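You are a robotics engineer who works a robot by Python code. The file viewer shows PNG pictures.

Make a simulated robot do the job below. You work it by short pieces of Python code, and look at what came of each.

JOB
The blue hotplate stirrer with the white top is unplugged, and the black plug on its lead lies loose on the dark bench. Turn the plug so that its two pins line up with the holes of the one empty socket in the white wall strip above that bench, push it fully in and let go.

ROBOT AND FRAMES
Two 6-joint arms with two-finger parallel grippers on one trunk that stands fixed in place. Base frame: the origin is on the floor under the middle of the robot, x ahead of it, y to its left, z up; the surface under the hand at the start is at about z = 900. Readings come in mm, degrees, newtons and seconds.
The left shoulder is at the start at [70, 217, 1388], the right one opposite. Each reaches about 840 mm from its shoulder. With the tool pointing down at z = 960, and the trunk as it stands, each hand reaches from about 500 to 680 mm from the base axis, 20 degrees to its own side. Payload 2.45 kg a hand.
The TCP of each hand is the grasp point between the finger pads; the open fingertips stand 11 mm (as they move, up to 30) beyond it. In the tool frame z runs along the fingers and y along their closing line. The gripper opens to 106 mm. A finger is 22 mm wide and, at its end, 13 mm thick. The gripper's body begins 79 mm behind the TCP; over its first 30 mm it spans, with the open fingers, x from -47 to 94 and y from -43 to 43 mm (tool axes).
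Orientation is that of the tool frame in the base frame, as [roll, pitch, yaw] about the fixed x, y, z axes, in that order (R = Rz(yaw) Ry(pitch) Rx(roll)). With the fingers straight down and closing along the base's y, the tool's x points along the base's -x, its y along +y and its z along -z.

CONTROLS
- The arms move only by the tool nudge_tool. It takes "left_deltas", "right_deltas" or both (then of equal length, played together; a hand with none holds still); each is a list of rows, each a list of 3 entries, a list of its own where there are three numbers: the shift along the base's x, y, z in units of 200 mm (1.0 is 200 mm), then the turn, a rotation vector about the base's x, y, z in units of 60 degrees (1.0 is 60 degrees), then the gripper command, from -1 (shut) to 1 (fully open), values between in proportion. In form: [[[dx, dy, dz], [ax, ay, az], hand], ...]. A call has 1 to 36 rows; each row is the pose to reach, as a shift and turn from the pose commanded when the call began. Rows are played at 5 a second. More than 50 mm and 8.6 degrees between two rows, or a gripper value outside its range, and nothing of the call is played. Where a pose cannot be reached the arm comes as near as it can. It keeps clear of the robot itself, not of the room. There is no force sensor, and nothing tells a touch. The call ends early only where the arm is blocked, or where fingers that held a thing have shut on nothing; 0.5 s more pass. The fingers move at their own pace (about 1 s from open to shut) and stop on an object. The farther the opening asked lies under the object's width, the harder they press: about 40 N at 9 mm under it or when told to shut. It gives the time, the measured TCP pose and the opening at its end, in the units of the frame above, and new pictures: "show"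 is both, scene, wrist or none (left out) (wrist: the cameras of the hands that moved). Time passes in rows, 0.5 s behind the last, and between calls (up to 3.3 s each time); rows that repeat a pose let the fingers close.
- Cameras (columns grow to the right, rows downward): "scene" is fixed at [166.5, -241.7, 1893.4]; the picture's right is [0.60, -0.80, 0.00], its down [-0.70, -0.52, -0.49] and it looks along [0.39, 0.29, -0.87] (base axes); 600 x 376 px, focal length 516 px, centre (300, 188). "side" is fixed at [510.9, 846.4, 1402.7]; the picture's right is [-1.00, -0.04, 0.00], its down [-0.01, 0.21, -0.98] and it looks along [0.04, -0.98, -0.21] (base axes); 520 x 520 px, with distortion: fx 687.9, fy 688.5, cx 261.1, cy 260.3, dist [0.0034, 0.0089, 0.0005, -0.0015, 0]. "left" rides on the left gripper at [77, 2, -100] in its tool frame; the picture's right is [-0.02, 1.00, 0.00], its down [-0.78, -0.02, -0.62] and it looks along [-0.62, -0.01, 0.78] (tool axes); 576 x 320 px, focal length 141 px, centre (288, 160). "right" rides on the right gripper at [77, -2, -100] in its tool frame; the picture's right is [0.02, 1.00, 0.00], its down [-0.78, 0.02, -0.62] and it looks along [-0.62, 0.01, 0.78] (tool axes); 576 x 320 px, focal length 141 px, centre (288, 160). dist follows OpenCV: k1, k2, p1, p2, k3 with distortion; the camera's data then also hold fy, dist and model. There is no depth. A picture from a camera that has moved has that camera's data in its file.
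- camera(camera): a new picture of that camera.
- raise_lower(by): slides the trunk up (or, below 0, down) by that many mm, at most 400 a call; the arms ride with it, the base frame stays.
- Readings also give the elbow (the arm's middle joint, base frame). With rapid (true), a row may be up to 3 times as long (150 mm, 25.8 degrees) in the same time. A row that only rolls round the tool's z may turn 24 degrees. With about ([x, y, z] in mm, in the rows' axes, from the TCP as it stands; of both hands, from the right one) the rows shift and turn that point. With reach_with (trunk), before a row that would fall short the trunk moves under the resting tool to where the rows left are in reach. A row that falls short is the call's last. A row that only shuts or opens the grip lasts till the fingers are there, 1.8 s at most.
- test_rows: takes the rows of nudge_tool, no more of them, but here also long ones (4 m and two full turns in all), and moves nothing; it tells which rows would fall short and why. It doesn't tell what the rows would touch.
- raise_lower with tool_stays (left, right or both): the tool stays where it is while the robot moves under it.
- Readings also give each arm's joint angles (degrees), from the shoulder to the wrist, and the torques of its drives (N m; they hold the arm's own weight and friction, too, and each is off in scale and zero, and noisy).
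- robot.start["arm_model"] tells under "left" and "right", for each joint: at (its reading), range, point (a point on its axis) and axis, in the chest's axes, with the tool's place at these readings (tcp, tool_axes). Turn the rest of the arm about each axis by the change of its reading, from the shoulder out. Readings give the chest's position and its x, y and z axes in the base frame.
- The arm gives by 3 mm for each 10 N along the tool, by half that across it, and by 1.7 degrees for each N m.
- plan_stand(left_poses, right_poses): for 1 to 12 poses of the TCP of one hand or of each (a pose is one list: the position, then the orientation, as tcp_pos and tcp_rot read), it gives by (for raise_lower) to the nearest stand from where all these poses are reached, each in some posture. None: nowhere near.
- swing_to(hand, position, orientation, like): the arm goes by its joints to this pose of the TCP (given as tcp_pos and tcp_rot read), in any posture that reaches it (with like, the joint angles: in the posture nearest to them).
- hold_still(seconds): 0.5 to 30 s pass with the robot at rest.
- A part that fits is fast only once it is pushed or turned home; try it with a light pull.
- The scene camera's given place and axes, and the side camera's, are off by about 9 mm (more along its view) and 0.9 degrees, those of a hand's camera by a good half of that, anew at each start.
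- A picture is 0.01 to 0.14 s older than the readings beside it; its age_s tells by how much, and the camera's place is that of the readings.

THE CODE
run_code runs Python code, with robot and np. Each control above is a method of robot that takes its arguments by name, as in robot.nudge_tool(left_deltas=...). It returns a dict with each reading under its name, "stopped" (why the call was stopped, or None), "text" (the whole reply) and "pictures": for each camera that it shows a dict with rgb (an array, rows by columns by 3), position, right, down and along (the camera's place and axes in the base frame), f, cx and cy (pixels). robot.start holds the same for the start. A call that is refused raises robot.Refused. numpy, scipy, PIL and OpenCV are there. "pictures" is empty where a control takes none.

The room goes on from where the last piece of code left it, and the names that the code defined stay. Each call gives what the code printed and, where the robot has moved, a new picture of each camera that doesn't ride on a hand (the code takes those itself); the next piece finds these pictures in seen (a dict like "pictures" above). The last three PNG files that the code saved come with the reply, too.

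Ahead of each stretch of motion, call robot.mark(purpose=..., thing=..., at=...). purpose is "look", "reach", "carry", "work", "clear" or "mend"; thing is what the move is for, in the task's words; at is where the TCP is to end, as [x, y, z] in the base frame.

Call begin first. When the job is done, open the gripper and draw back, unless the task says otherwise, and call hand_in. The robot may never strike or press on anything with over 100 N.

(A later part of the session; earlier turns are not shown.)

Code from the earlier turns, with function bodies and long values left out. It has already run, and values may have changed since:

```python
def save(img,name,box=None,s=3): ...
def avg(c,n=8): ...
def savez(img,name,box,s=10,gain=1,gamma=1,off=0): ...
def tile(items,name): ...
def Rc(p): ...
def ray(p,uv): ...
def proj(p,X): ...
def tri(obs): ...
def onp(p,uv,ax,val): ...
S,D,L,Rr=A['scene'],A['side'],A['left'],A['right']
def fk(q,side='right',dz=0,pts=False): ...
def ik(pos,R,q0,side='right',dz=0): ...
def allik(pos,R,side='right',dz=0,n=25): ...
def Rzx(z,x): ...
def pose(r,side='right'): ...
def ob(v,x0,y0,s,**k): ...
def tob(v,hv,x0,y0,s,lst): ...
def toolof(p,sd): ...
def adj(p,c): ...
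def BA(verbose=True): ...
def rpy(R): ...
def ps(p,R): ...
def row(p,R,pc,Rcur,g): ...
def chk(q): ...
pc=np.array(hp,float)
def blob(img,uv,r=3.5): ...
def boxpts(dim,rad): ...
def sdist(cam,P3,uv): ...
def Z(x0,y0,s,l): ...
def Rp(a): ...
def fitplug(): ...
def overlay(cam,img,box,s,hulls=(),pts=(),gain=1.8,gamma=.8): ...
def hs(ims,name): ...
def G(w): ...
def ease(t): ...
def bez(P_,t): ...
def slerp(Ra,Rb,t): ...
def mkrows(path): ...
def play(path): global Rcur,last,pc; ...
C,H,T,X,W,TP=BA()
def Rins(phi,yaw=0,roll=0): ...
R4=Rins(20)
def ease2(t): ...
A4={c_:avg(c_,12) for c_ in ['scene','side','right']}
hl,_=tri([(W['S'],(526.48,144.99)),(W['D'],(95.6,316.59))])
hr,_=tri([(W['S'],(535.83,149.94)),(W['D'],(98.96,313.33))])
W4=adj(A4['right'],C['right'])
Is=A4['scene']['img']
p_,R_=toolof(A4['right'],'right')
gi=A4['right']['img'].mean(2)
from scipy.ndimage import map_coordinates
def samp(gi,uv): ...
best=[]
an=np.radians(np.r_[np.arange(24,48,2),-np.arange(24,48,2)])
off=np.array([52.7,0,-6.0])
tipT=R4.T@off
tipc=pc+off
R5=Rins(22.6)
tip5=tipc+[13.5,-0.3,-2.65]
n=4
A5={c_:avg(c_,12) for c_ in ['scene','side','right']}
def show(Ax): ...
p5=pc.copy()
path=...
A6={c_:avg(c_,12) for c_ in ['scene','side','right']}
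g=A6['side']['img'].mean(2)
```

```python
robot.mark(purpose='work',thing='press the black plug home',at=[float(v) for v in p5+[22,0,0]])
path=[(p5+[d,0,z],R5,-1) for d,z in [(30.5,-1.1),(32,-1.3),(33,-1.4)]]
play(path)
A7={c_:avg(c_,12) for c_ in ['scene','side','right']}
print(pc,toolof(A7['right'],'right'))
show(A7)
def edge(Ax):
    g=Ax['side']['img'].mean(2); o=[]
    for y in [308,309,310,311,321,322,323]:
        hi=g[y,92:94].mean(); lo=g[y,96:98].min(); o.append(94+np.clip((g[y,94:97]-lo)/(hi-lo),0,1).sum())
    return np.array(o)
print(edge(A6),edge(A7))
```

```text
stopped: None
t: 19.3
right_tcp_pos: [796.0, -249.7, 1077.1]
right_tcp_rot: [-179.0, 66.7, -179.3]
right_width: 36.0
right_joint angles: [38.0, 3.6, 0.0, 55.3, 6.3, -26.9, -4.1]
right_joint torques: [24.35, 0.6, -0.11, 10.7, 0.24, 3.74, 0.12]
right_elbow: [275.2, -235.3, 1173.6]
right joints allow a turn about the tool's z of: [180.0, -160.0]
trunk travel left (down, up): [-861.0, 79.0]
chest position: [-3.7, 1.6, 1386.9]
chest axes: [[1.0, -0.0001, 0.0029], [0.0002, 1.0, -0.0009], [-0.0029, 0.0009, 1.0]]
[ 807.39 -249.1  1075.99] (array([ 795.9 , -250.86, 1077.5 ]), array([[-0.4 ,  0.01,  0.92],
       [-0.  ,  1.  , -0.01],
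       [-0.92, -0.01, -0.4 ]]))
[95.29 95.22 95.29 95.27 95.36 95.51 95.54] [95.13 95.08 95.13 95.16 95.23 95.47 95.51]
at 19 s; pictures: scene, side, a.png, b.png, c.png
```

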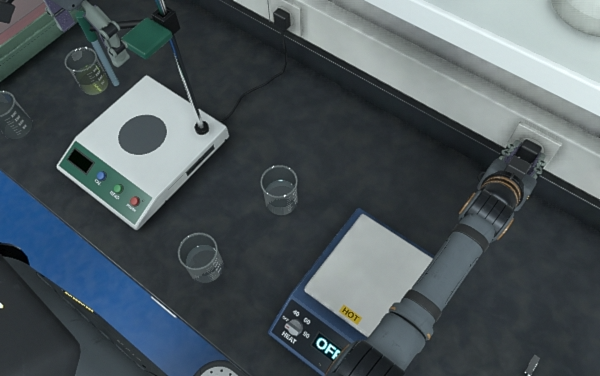

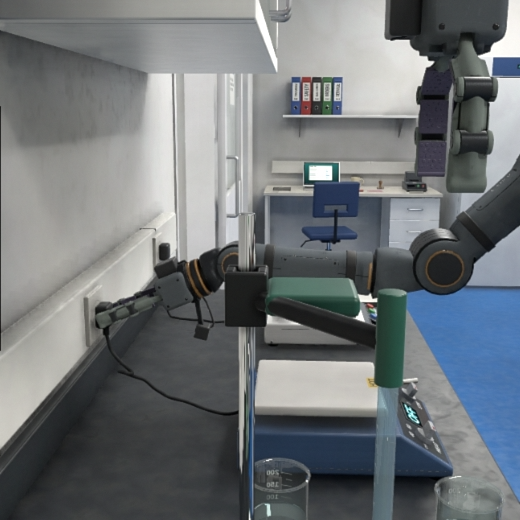

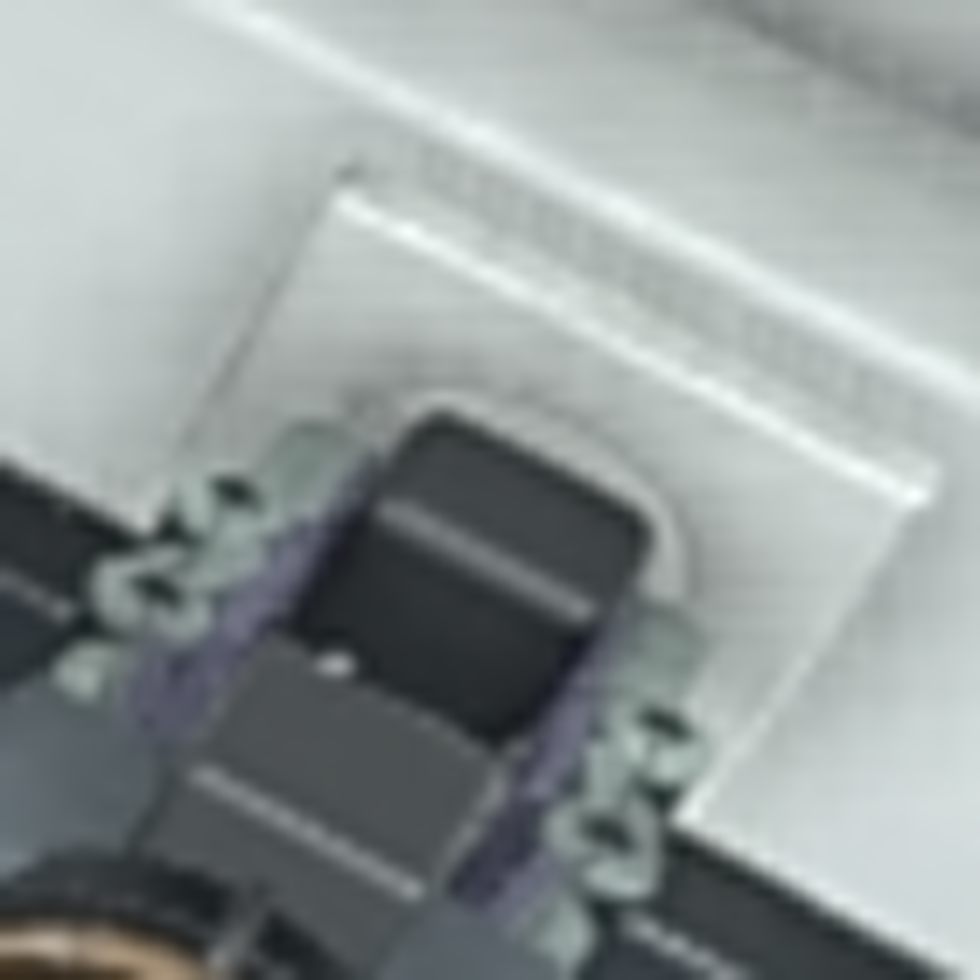

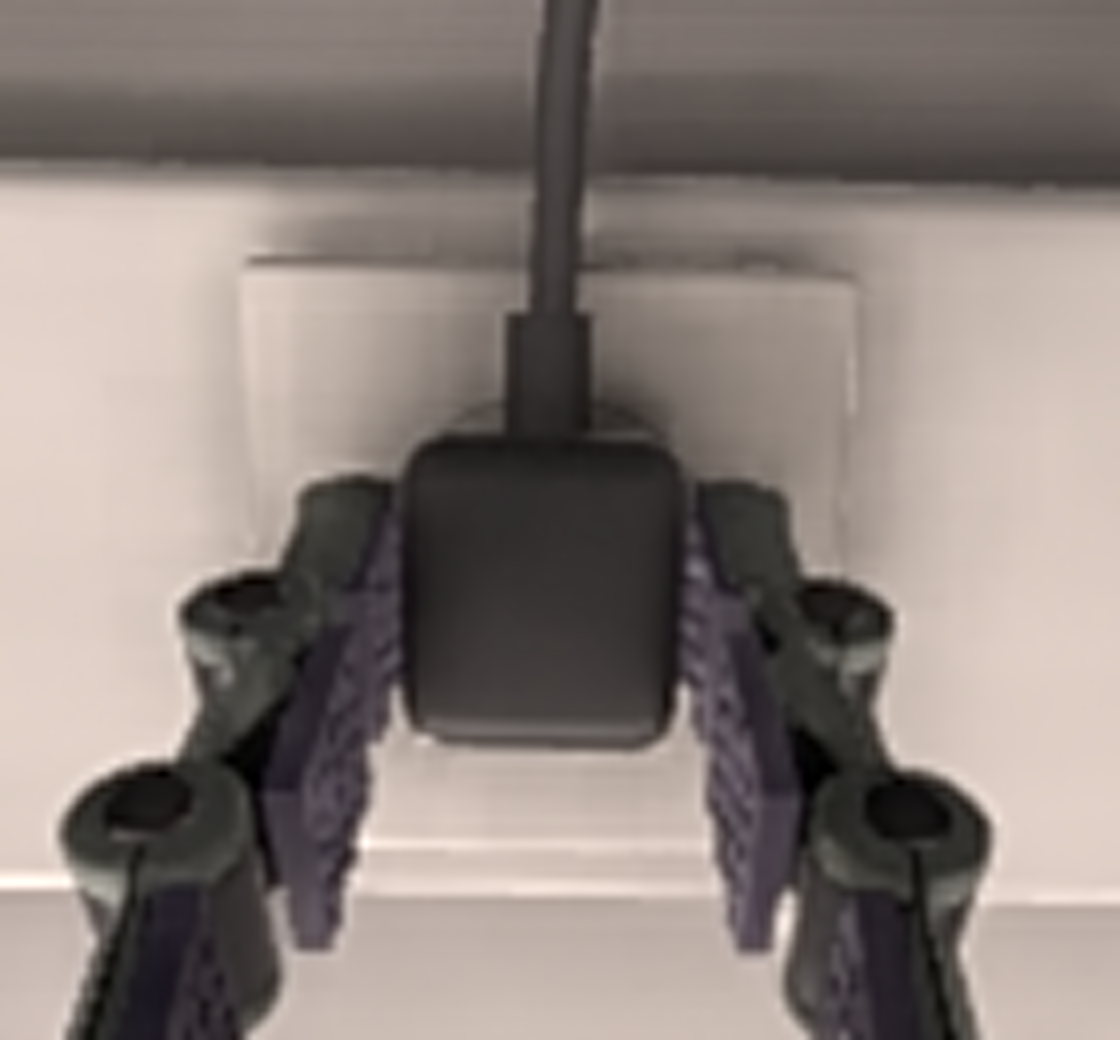

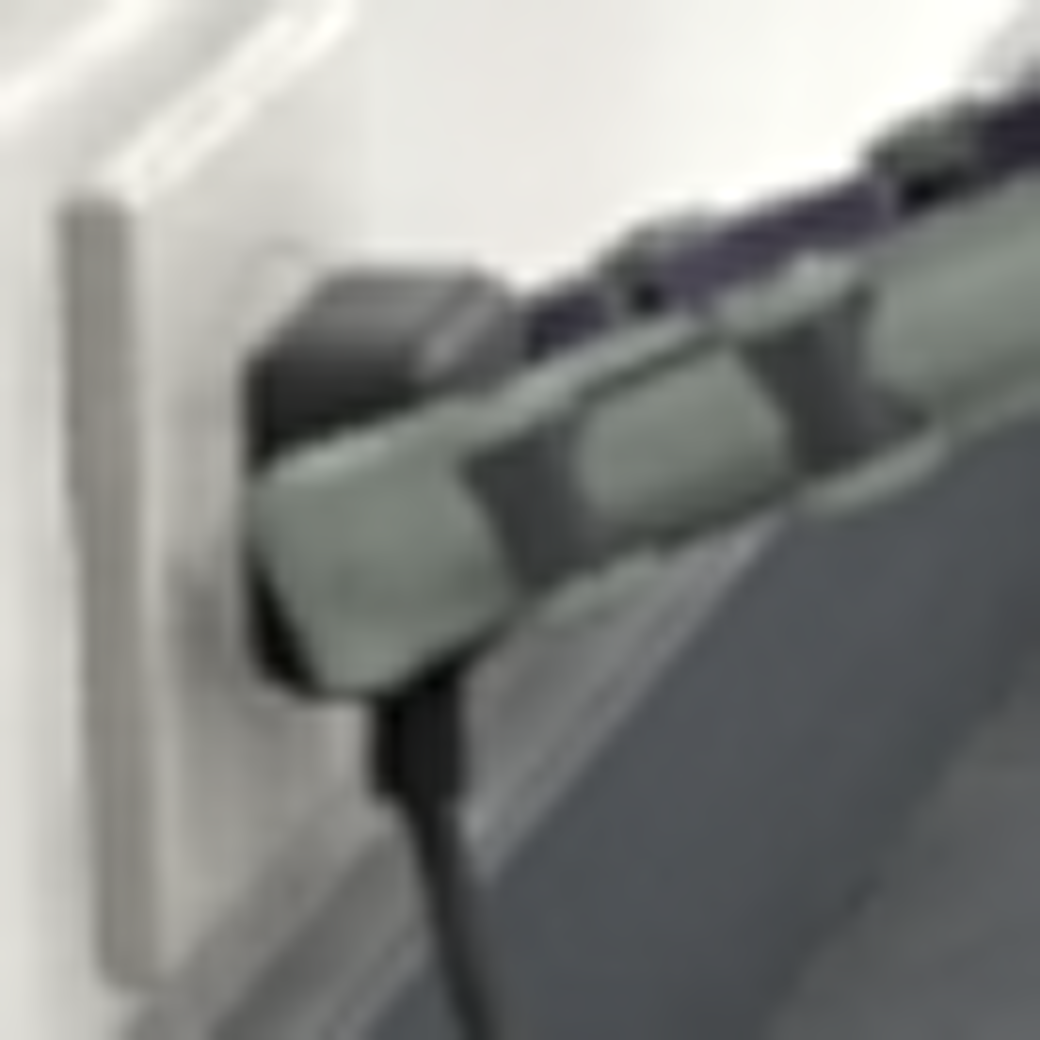

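```python
robot.mark(purpose='work',thing='check the black plug with a light pull',at=[float(v) for v in p5+[21,0,0]])
path=[(p5+[d,y,z],R5,-1) for d,y,z in [(30,0,-1.1),(25.5,-.1,-.6),(21.5,-.2,-.2),(19.3,-.2,0)]]
play(path)
A8={c_:avg(c_,12) for c_ in ['scene','side','right']}
print(pc,toolof(A8['right'],'right'))
savez(A8['side']['img'],'c.png',(80,285,145,350),12,gain=1.2,gamma=.8)
print(edge(A6),edge(A7),edge(A8))
```

```text
stopped: None
t: 20.3
right_tcp_pos: [795.9, -249.7, 1076.9]
right_tcp_rot: [-179.1, 66.8, -179.5]
right_width: 36.0
right_joint angles: [35.9, 3.8, 0.0, 59.3, 6.1, -28.1, -3.6]
right_joint torques: [16.52, 1.27, -0.15, 8.77, 0.34, 1.69, 0.03]
right_elbow: [269.1, -234.9, 1165.1]
right joints allow a turn about the tool's z of: [170.0, -170.0]
trunk travel left (down, up): [-861.0, 79.0]
chest position: [6.2, -0.3, 1387.3]
chest axes: [[1.0, 0.0004, -0.0035], [-0.0004, 1.0, -0.0006], [0.0035, 0.0006, 1.0]]
[ 793.69 -249.3  1077.39] (array([ 796.25, -249.28, 1079.35]), array([[-0.39,  0.  ,  0.92],
       [-0.01,  1.  , -0.01],
       [-0.92, -0.01, -0.39]]))
[95.29 95.22 95.29 95.27 95.36 95.51 95.54] [95.13 95.08 95.13 95.16 95.23 95.47 95.51] [95.13 95.08 95.15 95.15 95.21 95.46 95.52]
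at 20 s; pictures: scene, side, c.png
```

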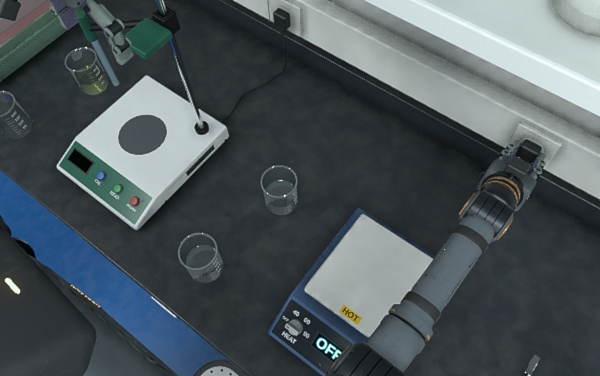

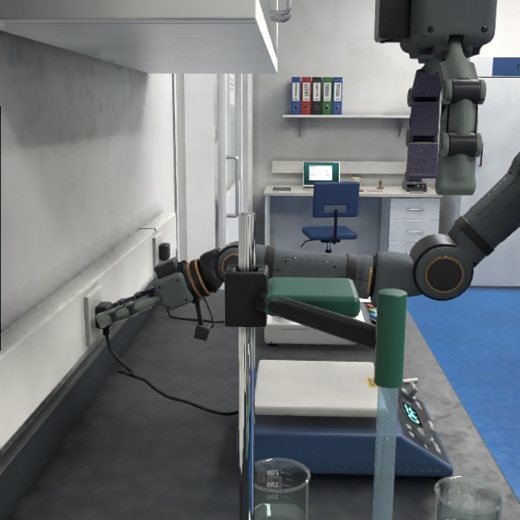

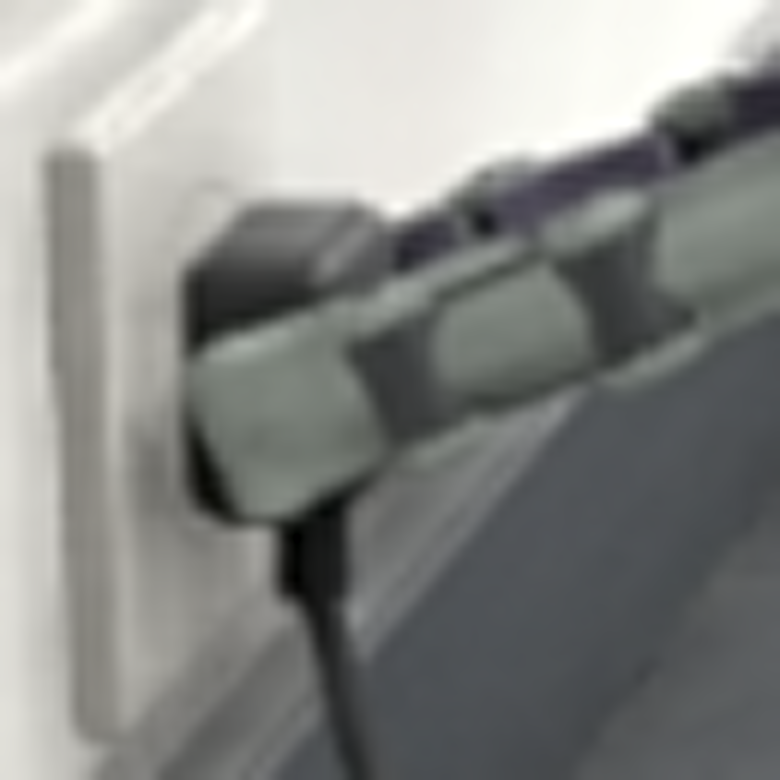

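```python
p9=pc+[-110,0,85]
n=8
path=[(pc.copy(),R5,G(70))]+[(bez([pc,pc+[-55,0,20],p9],ease(i/n)),R5,1) for i in range(1,n+1)]
tr_=robot.test_rows(right_deltas=mkrows(path))['text']; print(tr_)
if 'every row' in tr_:
    robot.mark(purpose='clear',thing='let go of the black plug and draw back',at=[float(v) for v in p9])
    play(path)
    A9={c_:avg(c_,12) for c_ in ['scene','side','right']}
    print(edge(A8),edge(A9))
    tile([(A9['scene']['img'],(495,110,565,180),10,1.2,.8),(A9['side']['img'],(75,280,145,350),10,1.2,.8)],'a.png')
    savez(A9['right']['img'],'b.png',(0,0,576,320),2.5,gain=1.1,gamma=0.8)
    tile([(S['img'],(0,0,600,376),1.3,1.1,.8),(A9['scene']['img'],(0,0,600,376),1.3,1.1,.8)],'c.png')
```

```text
every row is in reach
stopped: None
t: 23.0
right_tcp_pos: [685.0, -248.6, 1162.0]
right_tcp_rot: [-179.8, 67.2, -180.0]
right_width: 105.6
right_joint angles: [17.2, 7.1, 0.0, 102.4, 5.4, -52.2, 2.1]
right_joint torques: [11.88, 2.25, -0.1, 7.97, 0.06, 1.44, -0.02]
right_elbow: [187.9, -254.8, 1114.2]
right joints allow a turn about the tool's z of: [170.0, -170.0]
trunk travel left (down, up): [-861.0, 79.0]
chest position: [4.0, 1.0, 1387.7]
chest axes: [[1.0, 0.0, -0.0026], [0.0, 1.0, -0.0005], [0.0026, 0.0005, 1.0]]
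[95.13 95.08 95.15 95.15 95.21 95.46 95.52] [94.94 94.91 94.95 94.96 95.28 95.42 95.44]
at 23 s; pictures: scene, side, a.png, b.png, c.png
```

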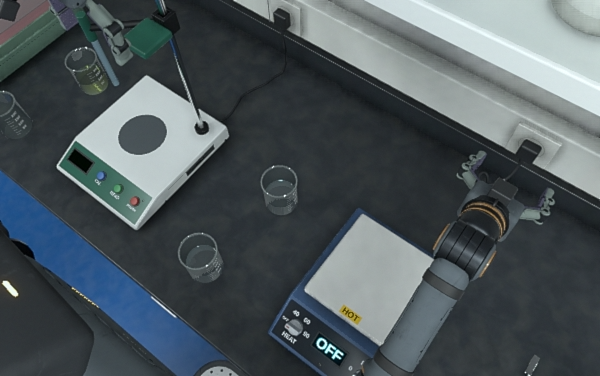

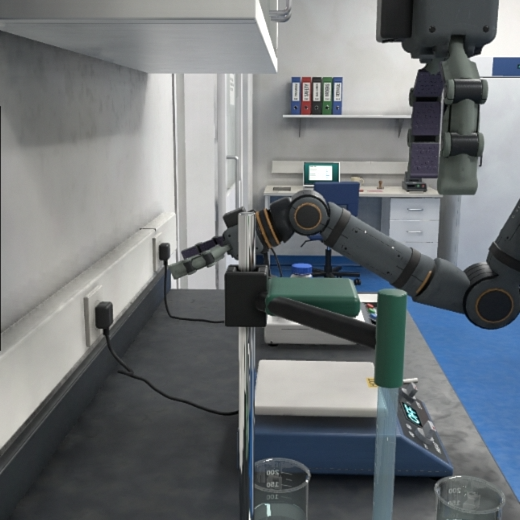

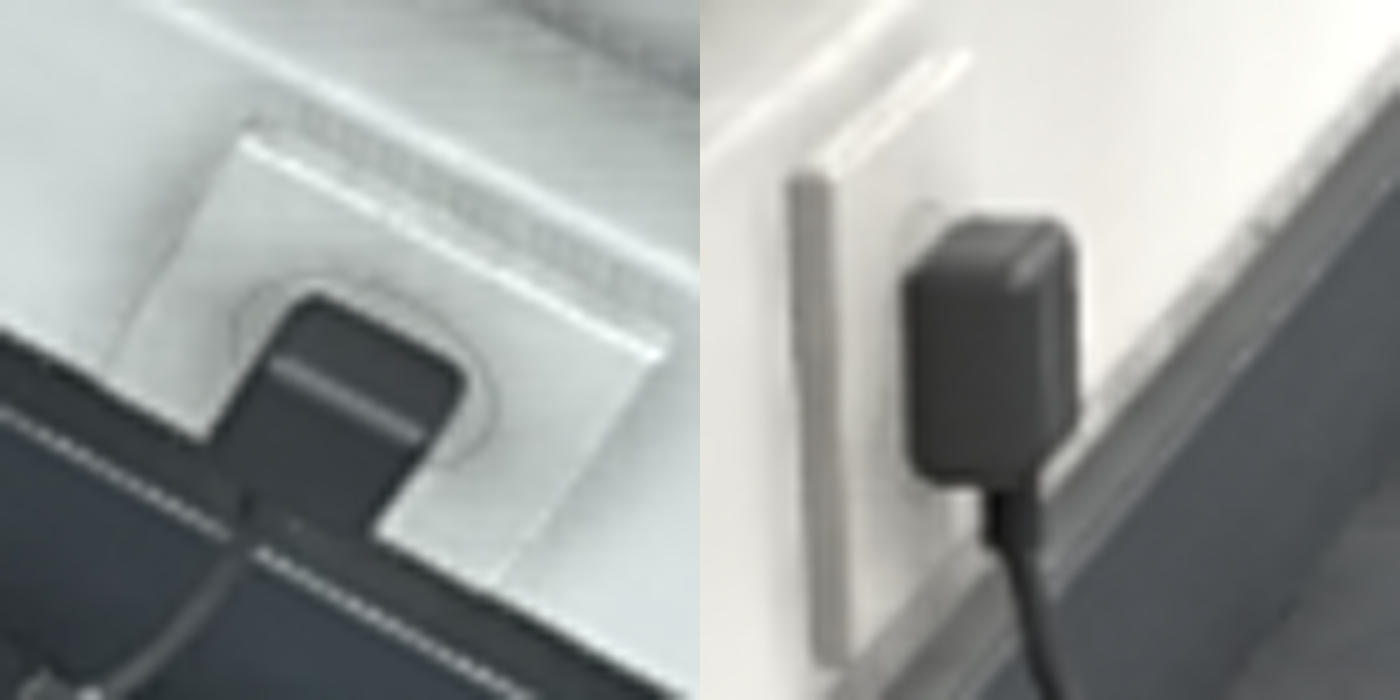

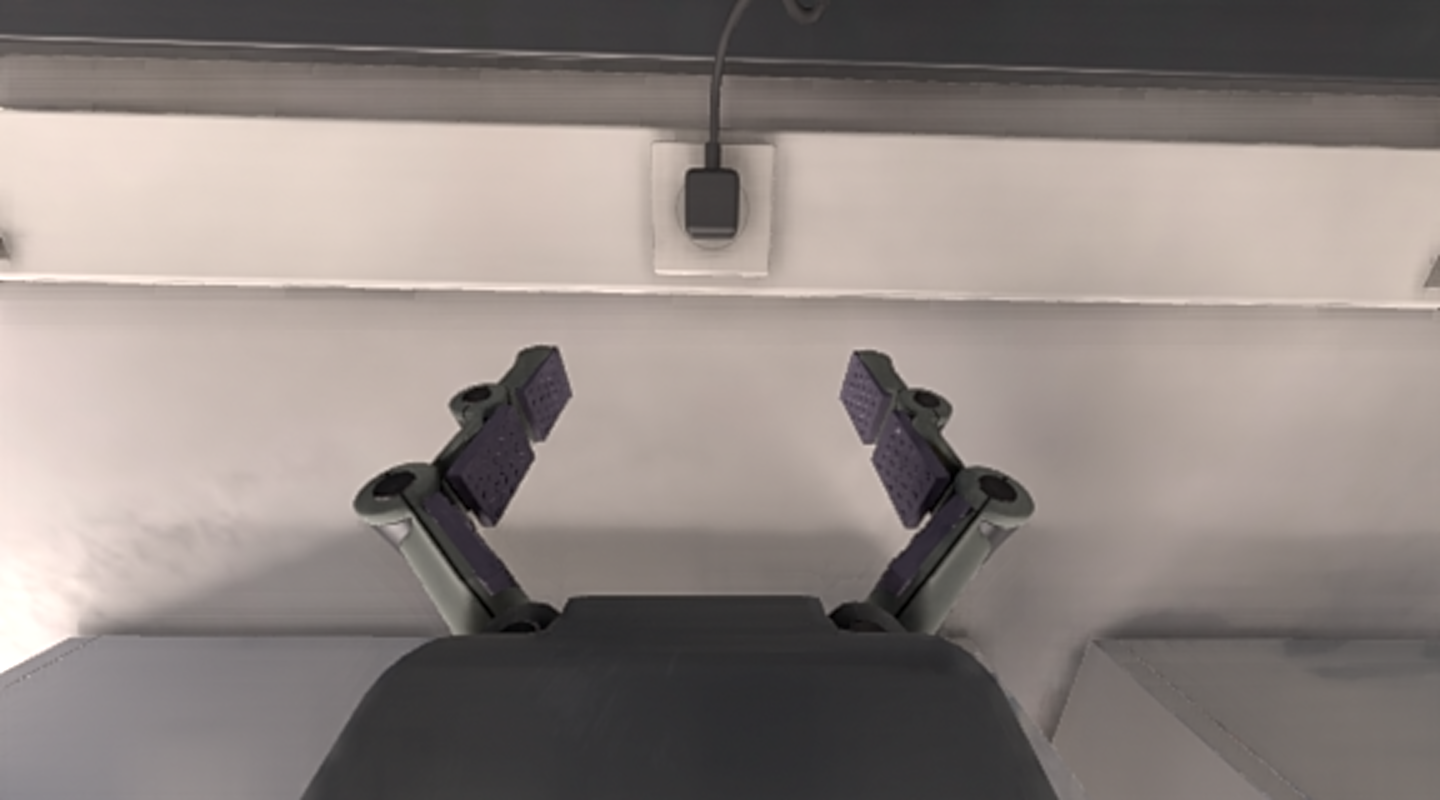

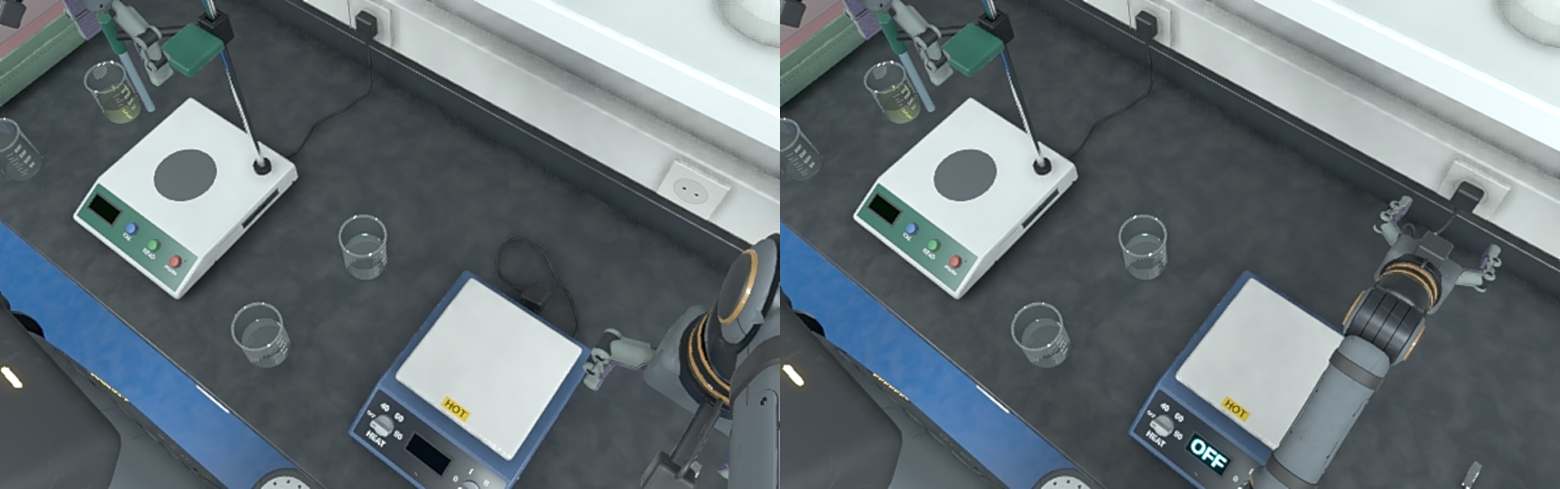

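Request:
hand_in()

```text
Handed in.
```

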